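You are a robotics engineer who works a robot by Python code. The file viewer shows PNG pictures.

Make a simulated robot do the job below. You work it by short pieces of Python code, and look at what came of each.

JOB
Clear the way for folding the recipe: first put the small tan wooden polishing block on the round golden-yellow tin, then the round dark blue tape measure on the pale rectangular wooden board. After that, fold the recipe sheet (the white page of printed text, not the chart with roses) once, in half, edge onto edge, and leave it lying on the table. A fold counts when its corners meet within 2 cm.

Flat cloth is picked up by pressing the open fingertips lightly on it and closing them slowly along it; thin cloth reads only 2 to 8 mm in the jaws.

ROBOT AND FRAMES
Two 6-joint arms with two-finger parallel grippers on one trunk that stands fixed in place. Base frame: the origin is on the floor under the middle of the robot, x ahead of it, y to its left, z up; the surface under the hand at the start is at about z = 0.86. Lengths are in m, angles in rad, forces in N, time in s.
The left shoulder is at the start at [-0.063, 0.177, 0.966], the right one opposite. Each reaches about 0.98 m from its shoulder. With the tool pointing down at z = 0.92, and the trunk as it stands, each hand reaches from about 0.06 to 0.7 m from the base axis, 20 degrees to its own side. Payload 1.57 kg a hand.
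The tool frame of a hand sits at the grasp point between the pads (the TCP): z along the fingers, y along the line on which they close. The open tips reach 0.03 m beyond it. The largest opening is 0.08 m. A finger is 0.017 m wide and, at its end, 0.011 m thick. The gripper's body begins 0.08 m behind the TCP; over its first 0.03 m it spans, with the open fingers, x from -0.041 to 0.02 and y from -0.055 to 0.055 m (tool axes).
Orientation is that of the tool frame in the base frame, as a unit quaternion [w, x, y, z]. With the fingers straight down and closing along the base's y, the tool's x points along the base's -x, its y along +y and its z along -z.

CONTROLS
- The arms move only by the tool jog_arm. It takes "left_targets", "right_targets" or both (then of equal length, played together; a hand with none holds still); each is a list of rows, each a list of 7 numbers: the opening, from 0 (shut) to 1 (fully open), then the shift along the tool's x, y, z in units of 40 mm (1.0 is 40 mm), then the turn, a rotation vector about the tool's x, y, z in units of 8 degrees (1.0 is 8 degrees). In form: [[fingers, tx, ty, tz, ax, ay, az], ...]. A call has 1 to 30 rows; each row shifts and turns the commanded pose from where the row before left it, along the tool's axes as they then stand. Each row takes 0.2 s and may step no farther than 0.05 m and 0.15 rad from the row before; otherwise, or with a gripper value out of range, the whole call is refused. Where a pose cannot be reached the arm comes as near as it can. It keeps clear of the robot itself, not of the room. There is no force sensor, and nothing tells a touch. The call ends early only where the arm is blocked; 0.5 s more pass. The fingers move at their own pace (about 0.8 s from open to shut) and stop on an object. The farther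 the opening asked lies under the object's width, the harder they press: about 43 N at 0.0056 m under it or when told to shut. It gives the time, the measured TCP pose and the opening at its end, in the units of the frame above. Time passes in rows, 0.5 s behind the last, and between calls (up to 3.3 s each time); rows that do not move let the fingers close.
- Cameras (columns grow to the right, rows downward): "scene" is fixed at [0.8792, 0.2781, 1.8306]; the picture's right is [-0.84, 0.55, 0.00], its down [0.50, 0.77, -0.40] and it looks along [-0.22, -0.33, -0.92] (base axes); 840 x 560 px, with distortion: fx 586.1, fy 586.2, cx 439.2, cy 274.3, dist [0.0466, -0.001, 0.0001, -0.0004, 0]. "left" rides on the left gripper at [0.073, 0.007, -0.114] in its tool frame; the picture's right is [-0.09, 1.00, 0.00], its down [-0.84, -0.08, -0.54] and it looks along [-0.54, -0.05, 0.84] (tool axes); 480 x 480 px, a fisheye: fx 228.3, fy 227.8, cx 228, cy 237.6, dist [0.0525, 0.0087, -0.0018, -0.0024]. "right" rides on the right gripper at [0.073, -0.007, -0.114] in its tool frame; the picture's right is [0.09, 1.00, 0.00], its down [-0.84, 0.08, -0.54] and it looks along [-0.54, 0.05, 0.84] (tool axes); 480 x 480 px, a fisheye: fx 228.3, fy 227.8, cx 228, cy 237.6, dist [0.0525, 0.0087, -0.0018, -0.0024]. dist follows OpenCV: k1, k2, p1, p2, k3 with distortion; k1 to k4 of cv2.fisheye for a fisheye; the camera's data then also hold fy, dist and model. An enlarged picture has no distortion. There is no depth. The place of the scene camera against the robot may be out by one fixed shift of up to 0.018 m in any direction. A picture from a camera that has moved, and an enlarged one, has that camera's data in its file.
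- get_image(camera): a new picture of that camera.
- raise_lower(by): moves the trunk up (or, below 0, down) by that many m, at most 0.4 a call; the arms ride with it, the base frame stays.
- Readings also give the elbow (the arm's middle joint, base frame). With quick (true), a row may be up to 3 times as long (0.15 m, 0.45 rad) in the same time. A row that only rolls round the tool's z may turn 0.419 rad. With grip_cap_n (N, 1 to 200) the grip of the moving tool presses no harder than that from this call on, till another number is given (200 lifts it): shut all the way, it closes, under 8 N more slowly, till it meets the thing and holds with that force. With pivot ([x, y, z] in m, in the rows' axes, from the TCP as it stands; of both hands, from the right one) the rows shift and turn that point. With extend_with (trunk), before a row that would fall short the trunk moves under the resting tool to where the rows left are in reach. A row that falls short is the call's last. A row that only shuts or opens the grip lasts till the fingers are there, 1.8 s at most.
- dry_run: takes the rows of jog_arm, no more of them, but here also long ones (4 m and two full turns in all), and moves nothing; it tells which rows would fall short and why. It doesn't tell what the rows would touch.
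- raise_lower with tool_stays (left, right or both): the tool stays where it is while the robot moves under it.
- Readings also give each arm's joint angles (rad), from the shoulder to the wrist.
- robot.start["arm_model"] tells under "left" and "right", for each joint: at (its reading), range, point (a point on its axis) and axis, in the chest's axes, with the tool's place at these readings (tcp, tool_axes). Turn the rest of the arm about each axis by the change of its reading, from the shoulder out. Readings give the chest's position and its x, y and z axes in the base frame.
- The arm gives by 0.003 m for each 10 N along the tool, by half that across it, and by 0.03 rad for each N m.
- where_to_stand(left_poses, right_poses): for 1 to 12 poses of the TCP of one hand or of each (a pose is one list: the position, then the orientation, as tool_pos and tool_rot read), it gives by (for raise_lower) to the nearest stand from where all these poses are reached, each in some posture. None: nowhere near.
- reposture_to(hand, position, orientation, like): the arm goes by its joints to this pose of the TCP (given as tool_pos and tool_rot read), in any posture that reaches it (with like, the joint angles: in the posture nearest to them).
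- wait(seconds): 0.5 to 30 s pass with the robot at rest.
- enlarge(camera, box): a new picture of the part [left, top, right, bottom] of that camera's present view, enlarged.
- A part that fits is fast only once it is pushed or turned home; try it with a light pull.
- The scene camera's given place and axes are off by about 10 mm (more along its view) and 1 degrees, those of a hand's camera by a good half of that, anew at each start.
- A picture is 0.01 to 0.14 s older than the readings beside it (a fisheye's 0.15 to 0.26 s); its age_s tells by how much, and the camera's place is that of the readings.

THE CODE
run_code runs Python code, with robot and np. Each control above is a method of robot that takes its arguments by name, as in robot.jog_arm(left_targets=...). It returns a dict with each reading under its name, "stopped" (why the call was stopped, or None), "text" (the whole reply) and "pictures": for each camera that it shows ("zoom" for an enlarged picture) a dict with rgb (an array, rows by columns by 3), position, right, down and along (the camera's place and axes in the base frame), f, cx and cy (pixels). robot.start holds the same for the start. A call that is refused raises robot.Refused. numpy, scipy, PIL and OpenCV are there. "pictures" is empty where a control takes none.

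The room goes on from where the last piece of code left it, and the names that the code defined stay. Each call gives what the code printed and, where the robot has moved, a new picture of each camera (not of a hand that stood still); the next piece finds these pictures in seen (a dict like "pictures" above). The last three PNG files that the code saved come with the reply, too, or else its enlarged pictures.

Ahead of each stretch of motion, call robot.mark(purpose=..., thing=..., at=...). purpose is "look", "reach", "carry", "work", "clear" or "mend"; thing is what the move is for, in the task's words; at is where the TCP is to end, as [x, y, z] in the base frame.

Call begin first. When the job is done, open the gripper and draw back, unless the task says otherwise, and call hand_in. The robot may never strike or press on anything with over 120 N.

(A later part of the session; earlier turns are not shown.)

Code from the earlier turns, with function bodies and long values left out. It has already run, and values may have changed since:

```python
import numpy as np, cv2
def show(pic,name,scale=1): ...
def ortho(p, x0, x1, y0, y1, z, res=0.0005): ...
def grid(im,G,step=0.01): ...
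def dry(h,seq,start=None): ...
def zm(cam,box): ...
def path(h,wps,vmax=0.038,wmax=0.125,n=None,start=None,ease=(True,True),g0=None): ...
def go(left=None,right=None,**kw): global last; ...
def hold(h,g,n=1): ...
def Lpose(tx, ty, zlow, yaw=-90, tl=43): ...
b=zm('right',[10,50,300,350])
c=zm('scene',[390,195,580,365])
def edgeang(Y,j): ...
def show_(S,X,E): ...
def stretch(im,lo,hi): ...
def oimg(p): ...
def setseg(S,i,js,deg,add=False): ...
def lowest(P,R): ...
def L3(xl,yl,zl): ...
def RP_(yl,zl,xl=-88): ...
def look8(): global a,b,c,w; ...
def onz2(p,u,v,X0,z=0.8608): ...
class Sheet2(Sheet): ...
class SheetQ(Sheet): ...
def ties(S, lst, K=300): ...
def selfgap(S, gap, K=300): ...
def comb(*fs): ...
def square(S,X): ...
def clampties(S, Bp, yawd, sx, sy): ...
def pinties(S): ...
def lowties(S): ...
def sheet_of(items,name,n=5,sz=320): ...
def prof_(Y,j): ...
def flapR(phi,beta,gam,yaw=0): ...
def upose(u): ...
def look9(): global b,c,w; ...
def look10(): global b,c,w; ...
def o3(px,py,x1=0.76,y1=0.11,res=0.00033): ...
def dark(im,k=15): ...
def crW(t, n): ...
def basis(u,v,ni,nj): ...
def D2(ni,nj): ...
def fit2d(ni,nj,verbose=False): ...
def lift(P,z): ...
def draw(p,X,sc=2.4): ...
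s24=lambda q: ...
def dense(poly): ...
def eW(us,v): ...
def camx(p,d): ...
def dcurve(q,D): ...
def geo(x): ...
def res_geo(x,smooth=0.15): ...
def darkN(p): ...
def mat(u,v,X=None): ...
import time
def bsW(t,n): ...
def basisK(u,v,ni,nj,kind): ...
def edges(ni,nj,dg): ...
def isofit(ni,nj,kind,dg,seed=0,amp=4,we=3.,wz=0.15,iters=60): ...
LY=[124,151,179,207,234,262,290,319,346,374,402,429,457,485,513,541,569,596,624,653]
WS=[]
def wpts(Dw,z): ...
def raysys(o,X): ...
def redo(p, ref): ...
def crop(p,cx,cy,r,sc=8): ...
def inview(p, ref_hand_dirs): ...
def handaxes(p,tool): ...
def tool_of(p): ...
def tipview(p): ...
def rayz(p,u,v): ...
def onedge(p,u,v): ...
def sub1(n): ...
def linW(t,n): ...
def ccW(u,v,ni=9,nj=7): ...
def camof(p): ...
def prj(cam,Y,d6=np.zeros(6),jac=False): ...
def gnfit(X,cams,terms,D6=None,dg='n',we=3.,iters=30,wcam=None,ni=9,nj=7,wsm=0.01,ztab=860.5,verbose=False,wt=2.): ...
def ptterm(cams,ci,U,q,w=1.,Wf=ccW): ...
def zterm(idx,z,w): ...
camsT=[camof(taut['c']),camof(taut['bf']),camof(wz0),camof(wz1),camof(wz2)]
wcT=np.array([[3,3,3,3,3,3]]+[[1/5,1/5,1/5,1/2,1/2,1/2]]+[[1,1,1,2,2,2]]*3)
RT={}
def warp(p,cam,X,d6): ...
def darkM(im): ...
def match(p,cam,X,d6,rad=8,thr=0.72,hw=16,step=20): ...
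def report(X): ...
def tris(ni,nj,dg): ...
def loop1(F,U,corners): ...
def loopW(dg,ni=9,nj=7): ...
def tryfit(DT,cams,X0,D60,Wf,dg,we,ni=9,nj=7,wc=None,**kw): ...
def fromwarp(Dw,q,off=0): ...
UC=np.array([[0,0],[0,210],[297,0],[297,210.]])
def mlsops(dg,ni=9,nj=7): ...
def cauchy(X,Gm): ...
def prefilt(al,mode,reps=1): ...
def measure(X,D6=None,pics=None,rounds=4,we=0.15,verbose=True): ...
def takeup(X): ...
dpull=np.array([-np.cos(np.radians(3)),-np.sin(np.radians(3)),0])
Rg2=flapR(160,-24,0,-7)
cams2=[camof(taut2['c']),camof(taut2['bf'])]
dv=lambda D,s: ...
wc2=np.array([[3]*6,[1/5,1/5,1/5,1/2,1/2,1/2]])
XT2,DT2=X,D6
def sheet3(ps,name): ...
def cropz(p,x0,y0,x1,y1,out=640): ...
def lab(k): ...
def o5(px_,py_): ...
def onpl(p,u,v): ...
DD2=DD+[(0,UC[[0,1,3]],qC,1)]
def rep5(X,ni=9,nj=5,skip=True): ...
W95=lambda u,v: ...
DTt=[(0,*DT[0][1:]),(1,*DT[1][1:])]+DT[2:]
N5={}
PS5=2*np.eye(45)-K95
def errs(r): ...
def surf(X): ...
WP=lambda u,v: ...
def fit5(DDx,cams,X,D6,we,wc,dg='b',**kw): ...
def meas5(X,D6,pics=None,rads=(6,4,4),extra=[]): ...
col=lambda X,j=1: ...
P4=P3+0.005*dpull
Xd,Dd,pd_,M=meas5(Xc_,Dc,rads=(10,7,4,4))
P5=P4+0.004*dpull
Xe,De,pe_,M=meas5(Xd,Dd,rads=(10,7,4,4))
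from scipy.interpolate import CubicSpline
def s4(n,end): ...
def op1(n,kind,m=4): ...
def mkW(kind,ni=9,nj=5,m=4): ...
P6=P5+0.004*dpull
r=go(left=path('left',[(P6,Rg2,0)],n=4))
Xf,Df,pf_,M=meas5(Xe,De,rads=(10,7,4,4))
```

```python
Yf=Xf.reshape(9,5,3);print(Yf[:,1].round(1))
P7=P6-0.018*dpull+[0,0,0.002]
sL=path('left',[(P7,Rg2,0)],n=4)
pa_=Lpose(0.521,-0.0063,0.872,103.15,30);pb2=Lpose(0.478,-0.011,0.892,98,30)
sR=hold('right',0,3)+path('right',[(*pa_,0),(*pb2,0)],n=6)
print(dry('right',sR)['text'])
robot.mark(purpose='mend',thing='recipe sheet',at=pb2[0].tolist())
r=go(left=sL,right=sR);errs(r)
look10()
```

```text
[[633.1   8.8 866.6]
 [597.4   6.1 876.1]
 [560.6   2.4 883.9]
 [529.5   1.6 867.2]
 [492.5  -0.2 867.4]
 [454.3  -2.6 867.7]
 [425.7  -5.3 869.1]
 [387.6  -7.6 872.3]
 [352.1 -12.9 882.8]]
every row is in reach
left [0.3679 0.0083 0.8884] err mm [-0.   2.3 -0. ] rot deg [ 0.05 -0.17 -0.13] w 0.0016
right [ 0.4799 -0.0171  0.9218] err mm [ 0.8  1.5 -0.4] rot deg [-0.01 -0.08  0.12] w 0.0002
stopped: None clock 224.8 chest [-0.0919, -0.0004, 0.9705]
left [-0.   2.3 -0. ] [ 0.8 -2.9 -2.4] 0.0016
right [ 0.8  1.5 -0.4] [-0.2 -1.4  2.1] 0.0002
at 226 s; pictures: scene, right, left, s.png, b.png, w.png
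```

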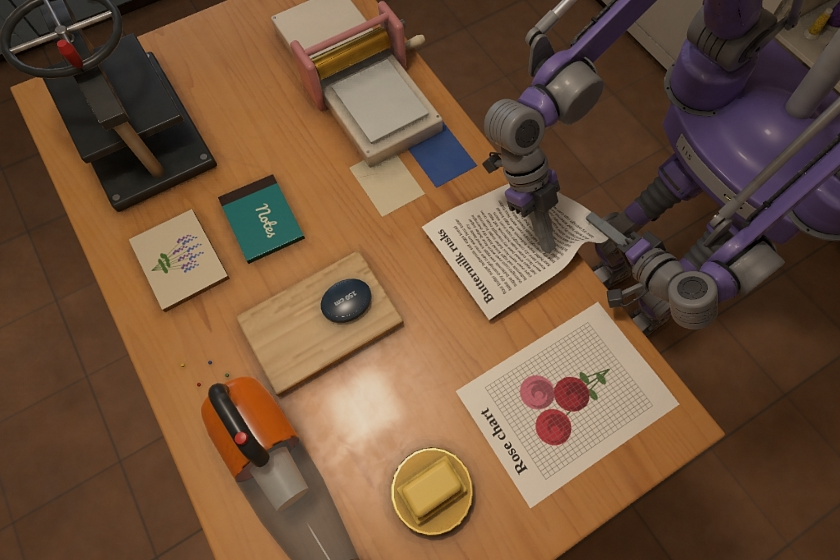

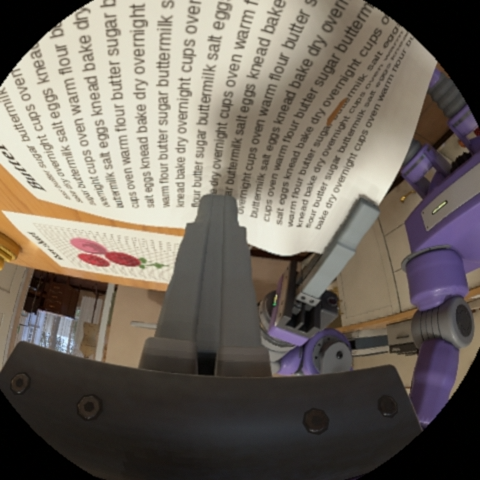

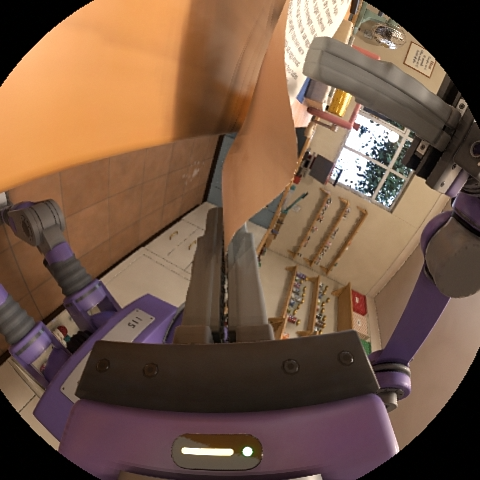

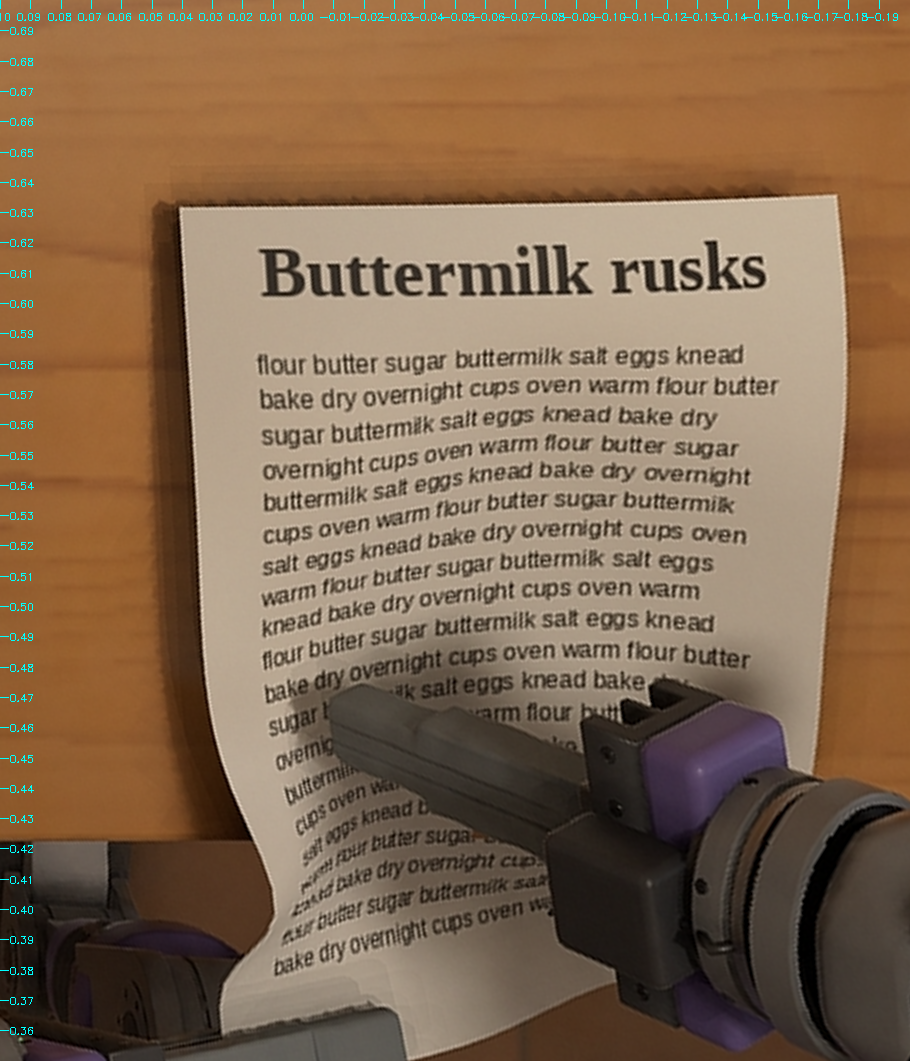

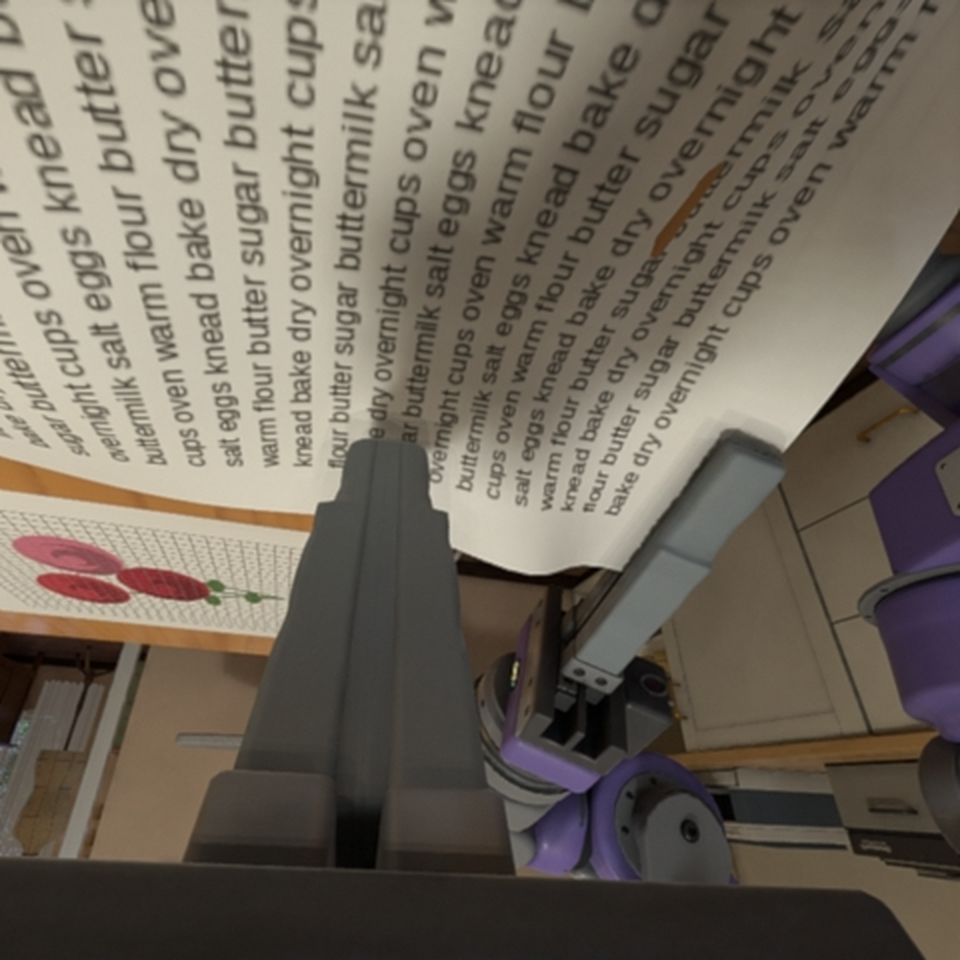

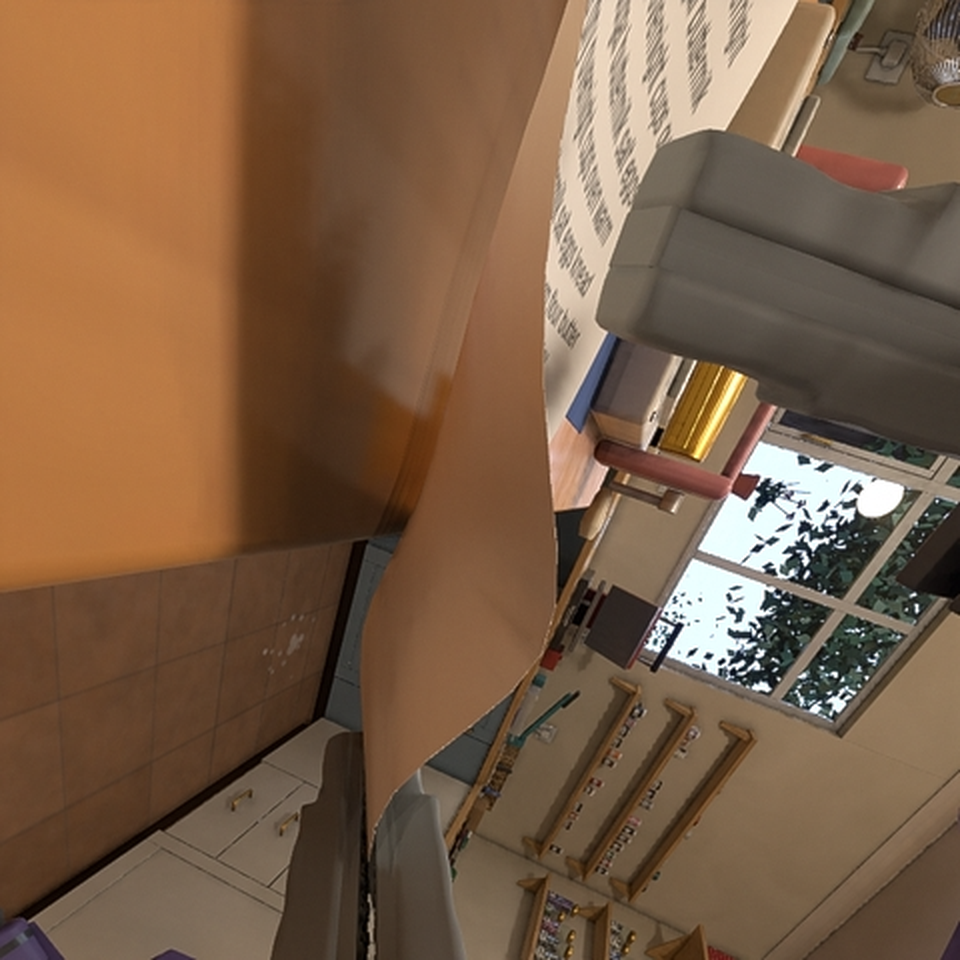

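```python
rel={'c':c,'b':b,'w':w,'bf':zm('right',[40,20,440,420])}
camsR=[camof(rel['c']),camof(rel['bf'])]
SW3={1:{0:(257,366),2:(385,362),3:(455,358),4:(569,355),6:(673,355)},2:{0:(259,401),2:(364,396),3:(469,389),5:(584,385),7:(714,386)},3:{0:(262,437),1:(331,433),2:(440,421),4:(541,413),6:(683,417)},4:{0:(262,472),1:(368,463),3:(477,451),5:(602,447),6:(675,448)},5:{0:(262,503),1:(371,490),3:(468,474),5:(599,471),6:(642,473)},6:{0:(262,537),2:(370,519),4:(487,503),6:(624,502)},7:{0:(262,568),2:(360,550),3:(427,538),5:(521,529),7:(692,535)},8:{0:(261,599),2:(371,576),4:(501,560),6:(660,563)},9:{0:(261,629),2:(383,603),4:(522,592),6:(638,591)},10:{0:(262,662),2:(371,637),4:(540,620),6:(645,622)},11:{0:(264,695),2:(349,670),4:(504,654),7:(681,657)},12:{0:(269,728),2:(420,691),4:(520,685),5:(592,682)},13:{0:(275,762),4:(526,713)},14:{0:(285,796)},15:{0:(295,827),1:(330,801)},16:{0:(302,857),2:(363,815)},17:{0:(300,888),2:(372,843),3:(427,837)},18:{0:(291,910),2:(381,868),3:(418,863)},19:{0:(281,937),2:(379,902),3:(440,891)},20:{0:(274,968),2:(356,939),3:(446,918),4:(496,911)}}
Ua,XSa=wpts(SW3,861);qa=prj(camsR[0],XSa)
qC=prj(camsR[0],np.array([[700-py_*.33,100-px_*.33,861] for px_,py_ in((180,208),(837,195))]))
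RB={3:{0:(80,457)},4:{0:(122,461)},5:{0:(158,463),1:(143,365)},6:{0:(197,466),1:(190,422),2:(187,365),3:(170,272)},7:{0:(234,466),1:(232,432),2:(232,385),3:(228,305)},8:{0:(271,466),1:(268,418),2:(265,367),3:(263,280)},9:{0:(303,466),1:(303,412),2:(301,357),3:(300,312)},10:{0:(337,468),1:(340,425),2:(344,362),3:(350,272)},11:{1:(379,420),2:(384,382),3:(398,252)},12:{1:(411,420),2:(435,282),3:(445,230)},13:{0:(436,483),1:(455,385),2:(470,320),3:(490,250)},14:{0:(463,489),1:(487,385),2:(502,338),3:(525,270)},15:{0:(492,499),1:(500,455),2:(513,400),3:(538,330)},16:{0:(522,507),1:(524,475),2:(535,425),3:(562,352)},17:{0:(546,513),1:(553,460),2:(572,408),3:(607,332)},18:{0:(567,513),1:(578,455),2:(600,405),3:(625,365)},19:{0:(588,516),1:(600,480),2:(630,420),3:(670,352)},20:{0:(612,517),1:(637,475),2:(655,445),3:(725,318)}}
Ub=np.array([((LY[k-1]+1)*0.4,WS[k-1][j]*0.4) for k,d_ in RB.items() for j in d_]);qb=np.array([q for d_ in RB.values() for q in d_.values()])/2-.25
camsR.append(camof(rel['b']));wc3=np.array([[3]*6]+[[1/5,1/5,1/5,1/2,1/2,1/2]]*2)
X=Xf.copy();X[:,0]+=8;X[:,1]-=8
X,D6,cs=fit5([(0,Ua,qa,0.8),(0,UC[:2],qC,2),(2,Ub,qb,0.6)],camsR,X,np.array([Df[0],Df[1],Df[1]]),[0.1,0.3],wc3);print(cs.round(1))
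Xg,Dg,_,M=meas5(X,D6[[0,2]],[rel['c'],rel['bf']],rads=(7,6,4,4),extra=[(0,UC[:2],qC,2)]);rep5(Xg);print(Dg[1].round(1))
show(np.hstack([M[0][4],M[1][4]]),'m.png')
```

```text
[26.   0.  56.5 23.5  0.   0.2  3. ]
[303, 290] [12.5 22.7  0.  13.5  0.1  0.2  4.1]
   z | lu | lv | diag a | diag b
  8.4  26.6  33.5  33.5  30.9   |  37.1  36.7  37.0  36.5  37.0   |  52.4  51.5  52.4  52.4   |  63.0  63.5  63.1  63.3   |  63.9  63.6  64.3  64.6
 24.6  33.4  40.8  39.0  36.6   |  36.6  37.1  37.5  36.9  36.7   |  51.8  52.1  51.7  52.3   |  63.6  61.8  63.2  64.2   |  63.7  63.8  63.7  63.9
 31.8  38.0  26.3  32.5  35.0   |  36.8  36.7  36.7  37.0  37.2   |  52.0  52.6  51.8  52.6   |  62.4  64.2  63.5  64.3   |  63.3  63.7  63.6  64.0
 34.7  27.4  16.3  18.2  26.7   |  36.7  35.6  36.7  37.0  36.3   |  51.9  52.2  51.9  52.4   |  62.6  62.9  63.9  64.1   |  63.6  63.3  63.7  63.4
 32.9  16.9  10.4   8.8  20.0   |  35.1  37.7  34.1  36.7  37.0   |  52.5  51.5  52.4  52.1   |  61.7  61.9  62.8  64.1   |  63.1  64.6  62.3  63.7
 39.1  14.7   5.8   5.9  14.7   |  38.9  25.1  38.0  36.0  28.4   |  50.1  52.9  50.9  52.4   |  56.4  60.0  63.5  54.9   |  62.2  58.6  64.8  60.7
 54.3  16.9   0.4  16.4  32.1   |  35.8  36.3  27.0  17.7  40.6   |  52.2  49.2  56.5  46.6   |  49.5  63.3  50.6  51.5   |  61.9  64.0  56.3  59.6
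 34.5  20.1   3.8   4.1  -4.1   |  39.6  38.0  32.7  36.5  39.0   |  39.3  62.7  45.6  52.6   |  57.7  65.6  48.3  61.8   |  61.8  66.3  67.5  65.3
 34.9  26.9   3.2 -16.0  -8.9   |   0.0   0.0   0.0   0.0   0.0   |  54.0  50.8  52.9  52.5   |   0.0   0.0   0.0   0.0   |   0.0   0.0   0.0   0.0
[ 2.9  1.9  1.  -0.1 -1.5  3.4]
at 226 s; pictures: m.png
```

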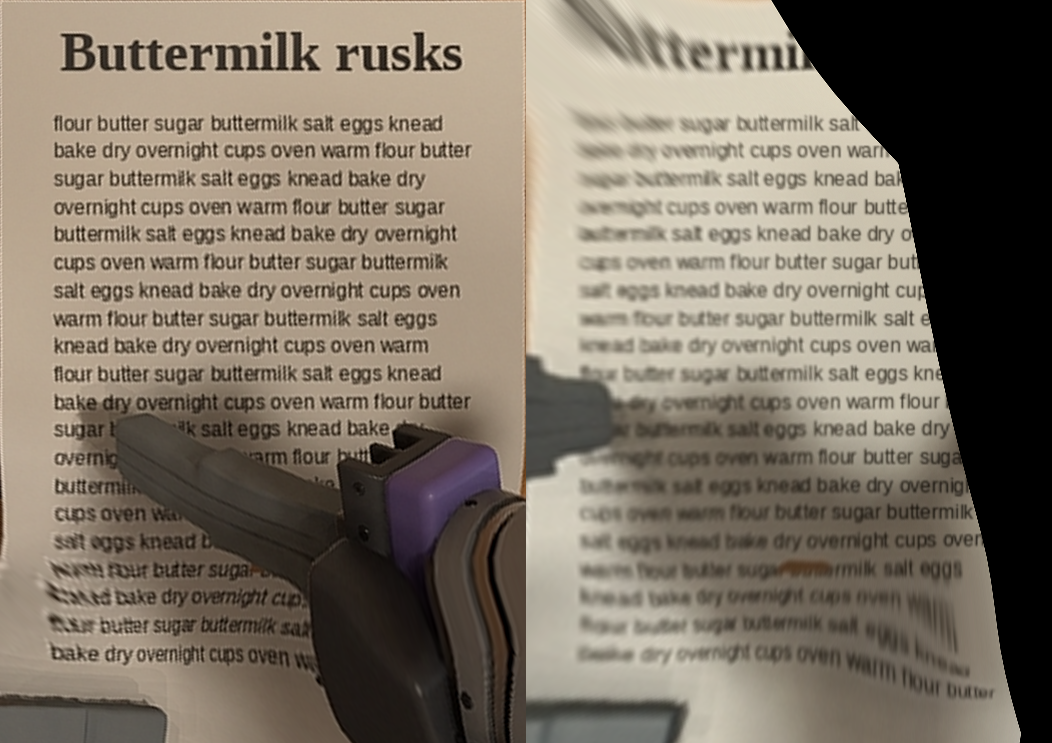

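```python
_edges0=edges;REST={}
def edges(ni,nj,dg):
    E,L,U=_edges0(ni,nj,dg)
    if (ni,nj)==(9,5):
        L=L.copy()
        for (p_,q_),l_ in REST.items(): L[((E[:,0]==p_)&(E[:,1]==q_))|((E[:,0]==q_)&(E[:,1]==p_))]=l_
    return E,L,U
REST={(26,31):27.5}
def meas5(X,D6,pics=None,rads=(6,4,4),extra=[],wes=None):
    pics=pics or [zm('scene',[400,150,640,380]),zm('right',[60,30,440,410])];cams=[camof(p) for p in pics]
    wc=np.array([[3]*6]+[[1/5,1/5,1/5,1/2,1/2,1/2]]*(len(pics)-1))
    for n_,rad in enumerate(rads):
        M=[match(p,cams[i],PS5@X,D6[i],rad=rad) for i,p in enumerate(pics)];DD=[]
        for i,m in enumerate(M):
            if len(m[0]): k=np.linalg.norm(m[3],axis=1)<(0.7 if rad<5 else rad*0.4);DD.append((i,m[0][k],m[1][k],2 if rad<7 else 0.7))
        X,D6,cs=fit5(DD+extra,cams,X,D6,[wes[n_] if wes else (0.6 if rad>4 else 0.15)],wc)
    print([len(d_[1]) for d_ in DD],cs.round(1));return X,D6,pics,M
X=Xf.copy();X[:,0]+=8;X[:,1]-=8
qE=prj(camsR[0],np.array([[700-py_*.33,100-px_*.33,861] for px_,py_ in((273,900),)]))
X,D6,cs=fit5([(0,Ua,qa,0.8),(0,UC[:2],qC,2),(2,Ub,qb,0.5)],camsR,X,np.array([Df[0],Df[1],Df[1]]),[0.3,1.],wc3);print(cs.round(1))
Xg,Dg,_,M=meas5(X,D6[[0,2,2]],[rel['c'],rel['bf'],rel['b']],rads=(7,7,6,5,4,4),extra=[(0,UC[:2],qC,2),(0,Ua,qa,0.3),(2,Ub,qb,0.2)]);rep5(Xg);print(Dg[1].round(1))
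show(np.hstack([M[0][4],M[1][4],M[2][4]]),'m.png');print(Xg.reshape(9,5,3)[:,1].round(1))
```

```text
[31.9  0.  61.9 18.1  0.3  0.2  3.4]
[332, 346, 218] [ 3.4 11.8  1.5  0.  18.1 38.2  2.5  0.   0.2  6.4]
   z | lu | lv | diag a | diag b
 20.4  26.3  32.0  32.3  29.8   |  36.7  36.9  37.1  36.6  37.2   |  52.1  52.0  52.2  52.4   |  63.7  64.1  63.3  63.7   |  63.8  63.7  64.1  64.4
 24.2  31.8  38.9  37.0  34.5   |  37.0  37.3  37.5  37.2  36.8   |  52.1  52.2  51.9  52.4   |  64.0  62.1  63.4  64.4   |  63.9  63.9  63.9  64.0
 29.9  36.2  24.3  30.4  32.9   |  36.9  36.9  36.9  37.0  37.1   |  52.1  52.8  51.9  52.8   |  62.7  64.5  63.7  64.3   |  63.5  63.9  63.7  64.1
 32.7  25.3  14.1  16.1  24.5   |  36.8  35.6  36.5  37.3  37.0   |  52.1  52.3  52.1  52.4   |  62.7  63.0  64.1  64.8   |  63.7  63.4  63.7  63.8
 30.7  14.9   8.4   6.4  16.9   |  35.3  37.7  34.8  36.8  37.2   |  52.4  51.8  52.4  52.5   |  62.1  62.4  63.4  64.2   |  63.3  64.6  62.8  63.7
 37.0  12.4   3.0   3.3  11.5   |  38.9  25.6  35.8  38.6  35.2   |  50.5  52.6  51.5  51.8   |  56.3  60.2  63.6  62.6   |  62.9  59.4  62.6  64.4
 54.0  13.9   1.0   6.9   3.6   |  36.2  37.9  37.2  36.3  36.0   |  53.1  50.7  50.8  53.0   |  60.0  65.1  59.3  62.6   |  66.2  61.2  64.5  65.8
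 37.0  11.5 -10.1 -19.2 -21.5   |  35.9  37.0  36.2  35.6  36.0   |  54.2  51.8  52.4  53.1   |  64.5  63.5  59.9  53.2   |  64.5  63.3  64.6  64.7
 43.9  23.0   4.1 -21.8   5.2   |   0.0   0.0   0.0   0.0   0.0   |  52.3  51.9  52.7  52.8   |   0.0   0.0   0.0   0.0   |   0.0   0.0   0.0   0.0
[ 3.5  3.1  2.8 -1.1 -2.3  1.4]
[[638.8  -6.1 886.3]
 [602.4  -6.9 891.8]
 [565.4  -7.9 896.2]
 [530.1  -9.1 885.3]
 [496.1  -9.3 874.9]
 [458.4  -9.8 872.4]
 [432.9 -11.7 873.9]
 [395.1  -9.9 871.5]
 [360.2 -13.9 883. ]]
at 226 s; pictures: m.png
```

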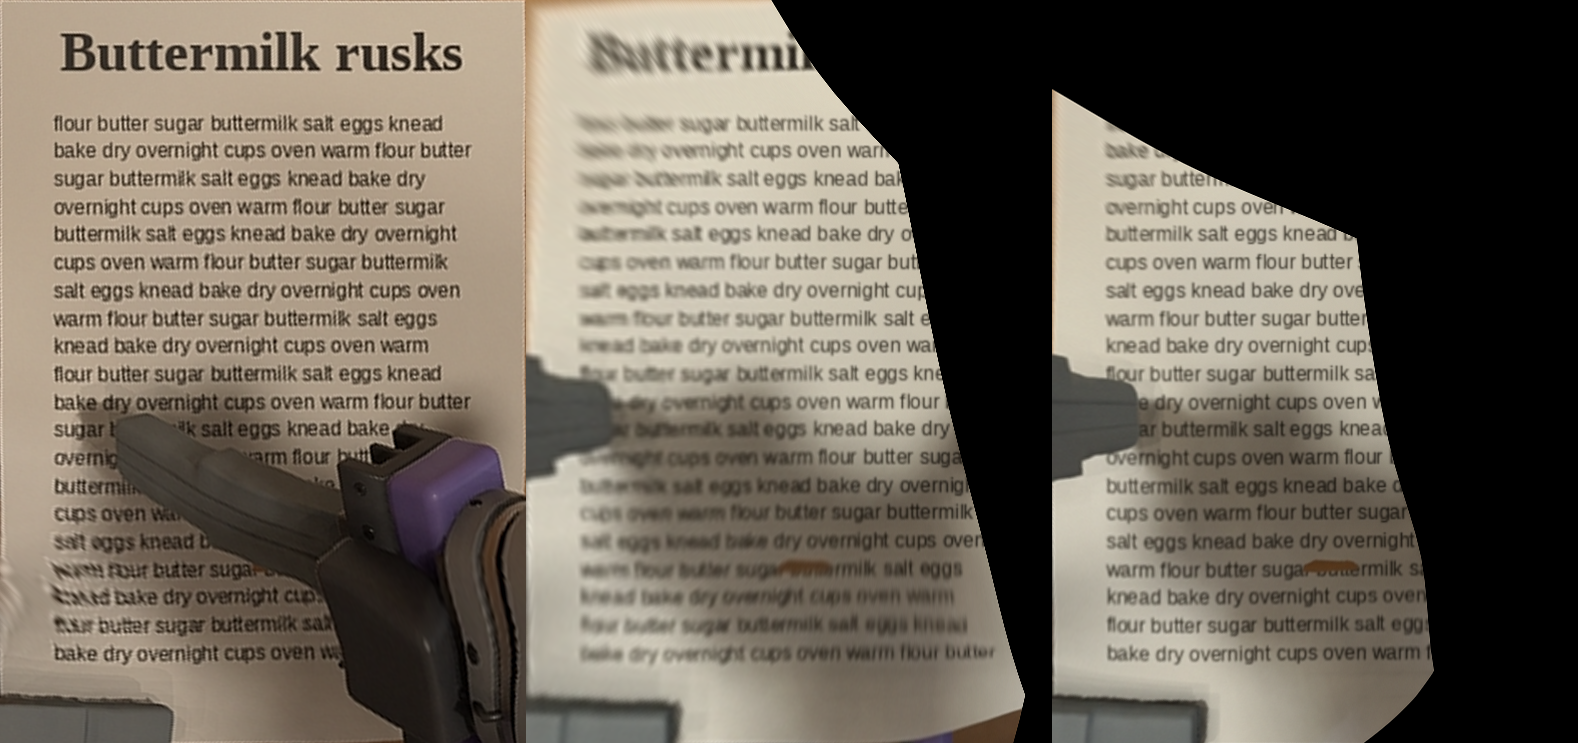

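```python
class SM:
    def __init__(s,c=60.,law='q',ni=9,nj=5,dg='b',rest={},ke=300.,kc=None,r=1.5,edge=-1e9):
        s.ni,s.nj=ni,nj;s.E,L,s.U=_edges0(ni,nj,dg);s.L=L.copy();s.F=tris(ni,nj,dg);s.n=ni*nj;s.law=law;s.c=c;s.ke=ke;s.kc=kc or ke;s.r=r;s.edge=edge
        for (p_,q_),l_ in rest.items(): s.L[((s.E[:,0]==p_)&(s.E[:,1]==q_))|((s.E[:,0]==q_)&(s.E[:,1]==p_))]=l_
        ed_={}
        for f in s.F:
            for k in range(3): ed_.setdefault(tuple(sorted((f[k],f[(k+1)%3]))),[]).append((f[k],f[(k+1)%3],f[(k+2)%3]))
        s.H=np.array([(o[0][0],o[0][1],o[0][2],o[1][2]) for o in ed_.values() if len(o)==2]);U=s.U
        A=297/(ni-1)*210/(nj-1)/2;s.w=np.linalg.norm(U[s.H[:,0]]-U[s.H[:,1]],axis=1)**2/(2*A);s.th0=np.zeros(len(s.H));s.km=np.ones(len(s.H))
        s.m=np.full(s.n,1/s.n);s.pins={};s.selfc=False;s.ext=np.zeros((s.n,3));s.tether=None
        cot=lambda a_,b_:(a_*b_).sum(1)/np.abs(a_[:,0]*b_[:,1]-a_[:,1]*b_[:,0]);x0,x1,x2,x3=[U[s.H[:,k]] for k in range(4)]
        c01,c02,c03,c04=cot(x1-x0,x2-x0),cot(x1-x0,x3-x0),cot(x0-x1,x2-x1),cot(x0-x1,x3-x1);s.K=np.stack([c03+c04,c01+c02,-c01-c03,-c02-c04],1)/np.sqrt(2*A)
        row=np.arange(s.n)//nj;s.row=row;fr=row[s.F];mid=(ni-1)//2
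        s.Flo=s.F[fr.max(1)<=mid];s.Fup=s.F[fr.min(1)>=mid];s.Vup=np.where(row>mid)[0];s.Vlo=np.where(row<mid)[0]
    def ang(s,X):
        x0,x1,x2,x3=[X[s.H[:,k]] for k in range(4)];e=x1-x0;n1=np.cross(e,x2-x0);n2=np.cross(x3-x0,e);le=np.linalg.norm(e,axis=1)
        th=np.arctan2(-(np.cross(n1,n2)*e).sum(1)/le,(n1*n2).sum(1));a1=n1/(n1*n1).sum(1)[:,None];a2=n2/(n2*n2).sum(1)[:,None];eh=e/le[:,None]
        g2=le[:,None]*a1;g3=le[:,None]*a2;d=lambda v:(v*eh).sum(1)[:,None]
        g0=d(x2-x1)*a1+d(x3-x1)*a2;g1=-d(x2-x0)*a1-d(x3-x0)*a2
        return th,np.stack([g0,g1,g2,g3],1)
    def contacts(s,X):
        out=[]
        for V,F,sg in ((s.Vup,s.Flo,1),(s.Vlo,s.Fup,1)):
            a_,b_,c_=X[F[:,0]],X[F[:,1]],X[F[:,2]];N=np.cross(b_-a_,c_-a_);A2=np.linalg.norm(N,axis=1);N=N/A2[:,None]*s.side;P=X[V][:,None]-a_[None];g=(P*N[None]).sum(2)
            wb=(np.cross(P,(c_-a_)[None])*N[None]).sum(2)/A2*s.side;wc_=(np.cross((b_-a_)[None],P)*N[None]).sum(2)/A2*s.side;wa=1-wb-wc_;mn=np.minimum(np.minimum(wa,wb),wc_)
            j=np.where(np.abs(g)<25,mn,-9).argmax(1);i=np.arange(len(V));ok=(mn[i,j]>-0.25)&(g[i,j]<2*s.r)&(np.abs(g[i,j])<25)
            for i_,j_ in zip(i[ok],j[ok]): out.append((np.r_[V[i_],F[j_]],np.array([1,-wa[i_,j_],-wb[i_,j_],-wc_[i_,j_]]),N[j_],g[i_,j_]-2*s.r))
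        return out
    def ev(s,X,hess=False):
        n=s.n;G=s.ext*-1.;En=-(s.ext*X).sum();D=s.c**3/(297*210);Hh=np.zeros((n,3,n,3)) if hess else None
        def addH(idx,g,k):
            B=k[:,None,None,None,None]*g[:,:,None,:,None]*g[:,None,:,None,:];ii=np.repeat(idx[:,:,None],idx.shape[1],2);jj=ii.transpose(0,2,1);np.add.at(Hh.transpose(0,2,1,3),(ii,jj),B)
        d=X[s.E[:,0]]-X[s.E[:,1]];l=np.linalg.norm(d,axis=1);u=d/l[:,None];e=l-s.L;k=np.where(e<0,s.kc,s.ke)*0.01;En+=0.5*(k*e*e).sum();np.add.at(G,s.E[:,0],(k*e)[:,None]*u);np.add.at(G,s.E[:,1],-(k*e)[:,None]*u)
        if hess:
            addH(s.E,np.stack([u,-u],1),k);B=(np.maximum(k*e,0)/l)[:,None,None]*(np.eye(3)-u[:,:,None]*u[:,None,:]);Ht=Hh.transpose(0,2,1,3)
            for p_,q_,sg in((0,0,1),(1,1,1),(0,1,-1),(1,0,-1)): np.add.at(Ht,(s.E[:,p_],s.E[:,q_]),sg*B)
        if s.law=='lap':
            h=np.einsum('hk,hkd->hd',s.K,X[s.H]);kk=D*s.km;En+=0.5*(kk[:,None]*h*h).sum();np.add.at(G,s.H,kk[:,None,None]*s.K[:,:,None]*h[:,None,:])
            if hess:
                for a_ in range(3): addH(s.H,s.K[:,:,None]*np.eye(3)[a_],kk)
        else:
            th,g=s.ang(X);t=(th-s.th0+np.pi*1.15)%(2*np.pi)-np.pi*1.15 if False else th-s.th0;kk=D*s.w*s.km
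            if s.law=='a': f0,f1,f2=0.5*t*t,t,np.ones_like(t)
            elif s.law=='q': f0,f1,f2=1-np.cos(t),np.sin(t),np.maximum(np.cos(t),0.2)
            elif s.law=='h': f0,f1,f2=4*(1-np.cos(t/2)),2*np.sin(t/2),np.maximum(np.cos(t/2),0.2)
            En+=(kk*f0).sum();np.add.at(G,s.H,(kk*f1)[:,None,None]*g)
            if hess: addH(s.H,g,kk*f2)
        En+=s.m@X[:,2];G[:,2]+=s.m;kt=1.0
        pen=np.minimum(X[:,2]-s.r,0)*(X[:,0]>s.edge)*(X[:,2]>-8 if s.edge>-1e8 else 1);En+=0.5*kt*(pen**2).sum();G[:,2]+=kt*pen
        if hess: Hh[np.arange(n),2,np.arange(n),2]+=kt*(pen<0)
        for i,(p_,w_) in s.pins.items():
            dd=(X[i]-p_)*w_;En+=0.5*dd@(X[i]-p_);G[i]+=dd
            if hess: Hh[i,:,i,:]+=np.diag(w_*np.ones(3))
        if s.selfc:
            for idx,w_,N,g in s.contacts(X):
                En+=0.25*g*g;G[idx]+=0.5*g*w_[:,None]*N
                if hess: addH(idx[None],(w_[:,None]*N)[None],np.array([0.5]))
        return En,G,(Hh.reshape(3*n,3*n) if hess else None)
    def relax(s,X,iters=400,tol=2e-5,maxstep=4.):
        lam=1e-3;X=X.copy()
        for it in range(iters):
            En,G,Hh=s.ev(X,True)
            if np.abs(G).max()<tol: break
            ok=False
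            for tr in range(10):
                Cf=cho_factor(Hh+lam*np.eye(len(Hh)));st=-cho_solve(Cf,G.ravel()).reshape(-1,3);mx=np.abs(st).max()
                if mx>maxstep: st*=maxstep/mx
                Xn=X+st
                # second-order correction for the stiff edges
                d0=X[s.E[:,0]]-X[s.E[:,1]];l0=np.linalg.norm(d0,axis=1);u=d0/l0[:,None];d1=Xn[s.E[:,0]]-Xn[s.E[:,1]];e2=np.linalg.norm(d1,axis=1)-(d1*u).sum(1);k=np.where(l0<s.L,s.kc,s.ke)*0.01
                G2=np.zeros_like(X);np.add.at(G2,s.E[:,0],(k*e2)[:,None]*u);np.add.at(G2,s.E[:,1],-(k*e2)[:,None]*u);Xn=Xn-cho_solve(Cf,G2.ravel()).reshape(-1,3)
                E1=s.ev(Xn)[0]
                if E1<En: ok=True;break
                lam*=4
            if not ok: break
            X=Xn;lam=max(lam/3,1e-6)
            if En-E1<1e-8: break
        s.it=it;s.En=En;s.gmax=np.abs(G).max();return X
from scipy.linalg import cho_factor,cho_solve
def foldinit(s,angs):
    # lower layer runs from the title (u=0, x=0) toward -x; valley folds on the printed (upper) side
    h=297/(s.ni-1);p=np.zeros(2);ph=0;P=[p]
    for i in range(s.ni-1): ph+=np.radians(angs.get(i,0));p=p+h*np.array([-np.cos(ph),np.sin(ph)]);P.append(p)
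    P=np.array(P);return np.stack([np.repeat(P[:,0],s.nj),-s.U[:,1],np.repeat(P[:,1],s.nj)+s.r],1)
def gaps(s,X):
    Y=X.reshape(s.ni,s.nj,3);e2=Y[0,0]-Y[0,-1];e2[2]=0;e2/=np.linalg.norm(e2);e1=np.array([e2[1],-e2[0],0]);Q=np.array([e1,e2,[0,0,1]])
    if e1@(Y[0,0]-Y[2,0])<0: Q[0]*=-1
    b_=Q@(Y[-1,0]-Y[0,0]);a_=Q@(Y[-1,-1]-Y[0,-1]);mid=(s.ni-1)//2
    return 'B-C %s %.0f A-D %s %.0f zC,D %s apex %s top %s E %.2f it %d'%(b_.round(0),np.linalg.norm(b_),a_.round(0),np.linalg.norm(a_),Y[0,[0,-1],2].round(0),Y[mid,[0,-1],2].round(0),Y[:,[0,-1],2].max(0).round(0),s.En,s.it)
s=SM(60,'a');X=foldinit(s,{3:45,4:100,5:45});s.side=1
F0=s.F[0];print('normal',np.cross(X[F0[1]]-X[F0[0]],X[F0[2]]-X[F0[0]]),np.degrees(s.ang(X)[0]).round(0).max(),np.degrees(s.ang(X)[0]).round(0).min())
for law in ('a','q','lap'):
    s=SM(60,law);Xr=X+np.random.RandomState(1).randn(45,3)*0.5;En,G,_=s.ev(Xr);dX=np.random.RandomState(2).randn(45,3)*1e-5;print(law,(s.ev(Xr+dX)[0]-s.ev(Xr-dX)[0])/2,(G*dX).sum())
t0=time.time()
for law in ('a','q'):
    for c_ in (40,45,50,55,60,65,70):
        s=SM(c_,law);s.side=1;s.selfc=True;Xr=s.relax(foldinit(s,{3:45,4:100,5:45}));print(law,c_,gaps(s,Xr))
print(time.time()-t0)
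```

```text
normal [   0.        0.     1949.0625] 100.0 -0.0
a 1.5083581445196614e-05 1.5083581561617945e-05
q 1.5691966893882636e-05 1.5691967006806968e-05
lap 2.0867019934200925e-05 2.0867020049978376e-05
a 40 B-C [-76.  38.   1.] 85 A-D [-3. 52.  3.] 52 zC,D [1. 1.] apex [ 1. 30.] top [33. 31.] E 23.16 it 96
a 45 B-C [-38.  33.   0.] 50 A-D [15. 39.  1.] 42 zC,D [1. 1.] apex [ 3. 41.] top [38. 41.] E 29.37 it 31
a 50 B-C [-36.  32.   0.] 49 A-D [17. 39. -0.] 43 zC,D [1. 1.] apex [ 8. 44.] top [42. 44.] E 35.41 it 35
a 55 B-C [-36.  33.   5.] 49 A-D [16. 39. -0.] 43 zC,D [1. 1.] apex [11. 45.] top [45. 48.] E 42.08 it 38
a 60 B-C [-28.  26.  17.] 42 A-D [ 9. 30.  1.] 32 zC,D [1. 1.] apex [17. 41.] top [51. 53.] E 51.22 it 34
a 65 B-C [-36.  33.  21.] 53 A-D [10. 39. -0.] 41 zC,D [1. 1.] apex [15. 45.] top [56. 56.] E 57.85 it 37
a 70 B-C [-74.  55.  25.] 95 A-D [12. 75.  0.] 76 zC,D [1. 1.] apex [ 6. 58.] top [57. 64.] E 62.73 it 40
q 40 B-C [-0.  0.  3.] 3 A-D [-0.  0.  3.] 3 zC,D [1. 1.] apex [1. 1.] top [4. 4.] E 14.42 it 38
q 45 B-C [-0.  0.  3.] 3 A-D [-0.  0.  3.] 3 zC,D [1. 1.] apex [1. 1.] top [4. 4.] E 19.34 it 27
q 50 B-C [-0.  0.  3.] 3 A-D [-0.  0.  3.] 3 zC,D [1. 1.] apex [1. 1.] top [4. 4.] E 25.48 it 33
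q 55 B-C [-0.  0.  3.] 3 A-D [-0.  0.  3.] 3 zC,D [1. 1.] apex [1. 1.] top [4. 4.] E 32.98 it 35
q 60 B-C [-18.  17.   1.] 25 A-D [ 8. 19.  3.] 21 zC,D [1. 1.] apex [ 1. 31.] top [29. 31.] E 45.95 it 40
q 65 B-C [-36.  33.   6.] 49 A-D [14. 39. -0.] 42 zC,D [1. 1.] apex [ 5. 45.] top [41. 47.] E 54.05 it 43
q 70 B-C [-36.  33.  17.] 52 A-D [11. 39. -0.] 41 zC,D [1. 1.] apex [ 9. 46.] top [49. 52.] E 63.00 it 37
2.83689284324646
at 226 s; pictures: none, as the robot has not moved
```

```python
XFree5=np.linalg.solve(PS5,N5['free'][0])
def tomodel(X,dz): X=X.copy();X[:,2]-=860+dz;return X
Ofree=tomodel(XFree5,1.5);Onow=tomodel(Xg,0.5)
mask=np.ones((9,5),bool);mask[7:,3:]=False;mask=mask.ravel()
def hrow(s,i): return (s.row[s.H[:,0]]==i)&(s.row[s.H[:,1]]==i)
def test(c_,law,cre=0,kc=None,dg='b',show_=False):
    out=[]
    for O,rest,pins in ((Ofree,{(21,26):32,(26,31):26.5},{}),(Onow,{(26,31):26,(16,21):35.8},{40:1,41:1,36:1})):
        s=SM(c_,law,dg=dg,rest=rest,kc=kc,edge=421);s.th0[hrow(s,4)]=np.radians(cre)
        if pins: s.pins={40:(O[40],0.3),41:(O[41],0.3),36:(O[36],np.array([0,0,0.3]))}
        else: s.pins={0:(O[0],np.array([.01,.01,0])),4:(O[4],np.array([.01,0,0]))}
        X=s.relax(O,200);dz=(X-O)[mask,2];out.append(np.sqrt((dz**2).mean()))
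        if show_:
            np.set_printoptions(linewidth=200,precision=0,suppress=True);print(np.hstack([O[:,2].reshape(9,5),np.full((9,1),np.nan),X[:,2].reshape(9,5)]));np.set_printoptions(precision=4)
    return np.round(out,1)
t0=time.time()
for law,kc in (('a',None),('lap',3),('lap',10),('lap',1)):
    for cre in ((0,30,60) if law=='a' else (0,)):
        print(law,kc,cre,[(c_,*test(c_,law,cre,kc).tolist()) for c_ in (45,60,75,90,120)])
print(time.time()-t0);test(75,'a',0,None,show_=True)
```

```text
a None 0 [(45, 9.1, 20.3), (60, 6.9, 20.1), (75, 6.8, 21.1), (90, 13.8, 22.4), (120, 14.7, 21.8)]
a None 30 [(45, 9.2, 20.6), (60, 7.3, 20.3), (75, 6.0, 20.2), (90, 12.0, 19.7), (120, 7.7, 20.5)]
a None 60 [(45, 9.5, 20.2), (60, 7.6, 19.2), (75, 8.6, 18.2), (90, 8.3, 19.2), (120, 8.8, 14.7)]
lap 3 0 [(45, 22.3, 22.4), (60, 17.1, 22.0), (75, 14.2, 21.7), (90, 13.2, 21.4), (120, 12.6, 20.6)]
lap 10 0 [(45, 21.6, 22.6), (60, 17.3, 22.2), (75, 14.3, 21.9), (90, 13.0, 21.5), (120, 12.1, 20.6)]
lap 1 0 [(45, 22.1, 22.3), (60, 17.0, 22.0), (75, 14.0, 21.7), (90, 13.4, 21.4), (120, 12.8, 20.5)]
4.819688081741333
[[  4.   2.   2.   1.  -0.  nan   1.   1.   1.   1.   1.]
 [  3.   6.   7.   4.   2.  nan   1.   2.   1.   1.   2.]
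 [  6.  10.   1.   4.   4.  nan   1.   3.   3.   4.   4.]
 [ 11.  13.   2.   0.   3.  nan   2.   5.   6.   6.   6.]
 [  1.  14.   2.   2.   5.  nan   1.   6.   1.   4.   8.]
 [  5.  18.   6.  20.  11.  nan   1.   8.   1.  13.  13.]
 [ 38.  25.  29.  17.   9.  nan  28.  14.  17.  16.  11.]
 [ 29.  13.  14.  -4.  -1.  nan  17.   2.   5.   4.   1.]
 [ 17.   4.  -4. -11. -11.  nan   2. -13. -10. -12. -15.]]
[[ 20.  26.  31.  32.  29.  nan   1.   1.   1.   1.   1.]
 [ 24.  31.  38.  37.  34.  nan   1.   1.   1.   1.   1.]
 [ 29.  36.  24.  30.  32.  nan   1.   2.   1.   1.   1.]
 [ 32.  25.  14.  16.  24.  nan   1.   2.   1.   2.   1.]
 [ 30.  14.   8.   6.  16.  nan   1.   4.   1.   5.   3.]
 [ 36.  12.   2.   3.  11.  nan   7.   8.   1.  11.   4.]
 [ 54.  13.   1.   6.   3.  nan  35.  15.  16.  11.   1.]
 [ 36.  11. -11. -20. -22.  nan  29.  13.   7.   4.  -6.]
 [ 43.  22.   4. -22.   5.  nan  43.  21.   8.  -0. -12.]]
at 226 s; pictures: none, as the robot has not moved
```

```python
pR4=Lpose(0.472,-0.0115,0.848,98,30);pR4a=Lpose(0.471,-0.0115,0.866,98,30)
sR=path('right',[(*pR4a,0),(*pR4,0)],n=6)
P8=P7+0.018*dpull-[0,0,0.002]
sL=hold('left',0,6)+path('left',[(P8,Rg2,0)],n=6)
print(dry('right',sR)['text'])
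robot.mark(purpose='mend',thing='recipe sheet',at=P8.tolist())
r=go(left=sL,right=sR);errs(r)
look10()
X=Xf.copy();X[:,1]-=6
Xh,Dh,ph_,M=meas5(X,Dg[:2],rads=(12,10,7,6,4,4));rep5(Xh)
show(np.hstack([M[0][4],M[1][4]]),'b.png')
```

```text
every row is in reach
left [0.3576 0.0069 0.8852] err mm [ 7.7  1.9 -1.2] rot deg [ 0.   -1.14  1.36] w 0.0016
right [ 0.4677 -0.0181  0.8919] err mm [-5.4  1.  13.7] rot deg [1.16 1.22 0.28] w 0.0002
stopped: None clock 228.3 chest [-0.0929, -0.0, 0.9711]
left [ 7.7  1.9 -1.2] [  0.1 -20.   23.7] 0.0016
right [-5.4  1.  13.7] [20.2 21.3  4.9] 0.0002
[319, 282] [1.8 4.5 2.1 0.  0.1 2.8]
   z | lu | lv | diag a | diag b
  3.9  11.6  17.3  19.9  21.1   |  37.3  37.6  36.9  36.7  36.8   |  52.2  52.2  52.3  52.3   |  64.2  64.4  63.8  63.8   |  64.0  63.8  63.9  64.2
  1.9  12.1  21.1  21.9  23.4   |  36.9  37.0  37.3  36.6  36.8   |  51.8  52.3  52.0  52.5   |  63.7  62.9  63.4  63.8   |  63.7  64.0  63.6  64.2
  5.1  15.2  10.1  17.5  22.5   |  37.0  36.7  36.7  36.8  36.9   |  52.0  52.6  51.8  52.5   |  63.2  64.1  63.6  63.8   |  63.7  63.7  63.4  63.9
  8.4   8.7   3.6   6.7  19.0   |  36.6  35.2  36.6  37.1  37.1   |  52.3  52.0  52.0  52.3   |  62.5  62.7  63.9  64.6   |  63.5  63.3  63.7  63.2
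  9.3   3.5   2.7   3.5  15.4   |  35.9  38.0  34.7  37.0  37.1   |  51.7  51.7  52.3  51.8   |  62.2  62.2  63.2  63.6   |  63.0  64.3  62.8  63.4
 16.4   4.5   7.6   4.2  14.5   |  38.4  28.8  37.1  38.4  36.9   |  49.8  52.0  51.4  51.2   |  57.1  60.3  63.4  62.6   |  61.4  61.3  62.8  64.2
 38.2   6.0   2.1   8.6   3.6   |  37.5  38.5  37.9  37.5  37.1   |  52.1  50.8  50.7  53.2   |  61.9  63.8  60.0  64.3   |  66.0  61.0  65.2  64.6
 32.7   9.9 -12.0 -20.8 -24.6   |  36.4  37.1  36.7  37.3  37.1   |  52.0  51.5  53.0  51.9   |  62.8  63.9  60.2  62.9   |  64.8  63.7  65.0  64.6
 42.9  20.8   1.6 -26.6 -22.6   |   0.0   0.0   0.0   0.0   0.0   |  52.2  52.7  52.5  52.2   |   0.0   0.0   0.0   0.0   |   0.0   0.0   0.0   0.0
at 229 s; pictures: scene, right, left, s.png, w.png, b.png
```

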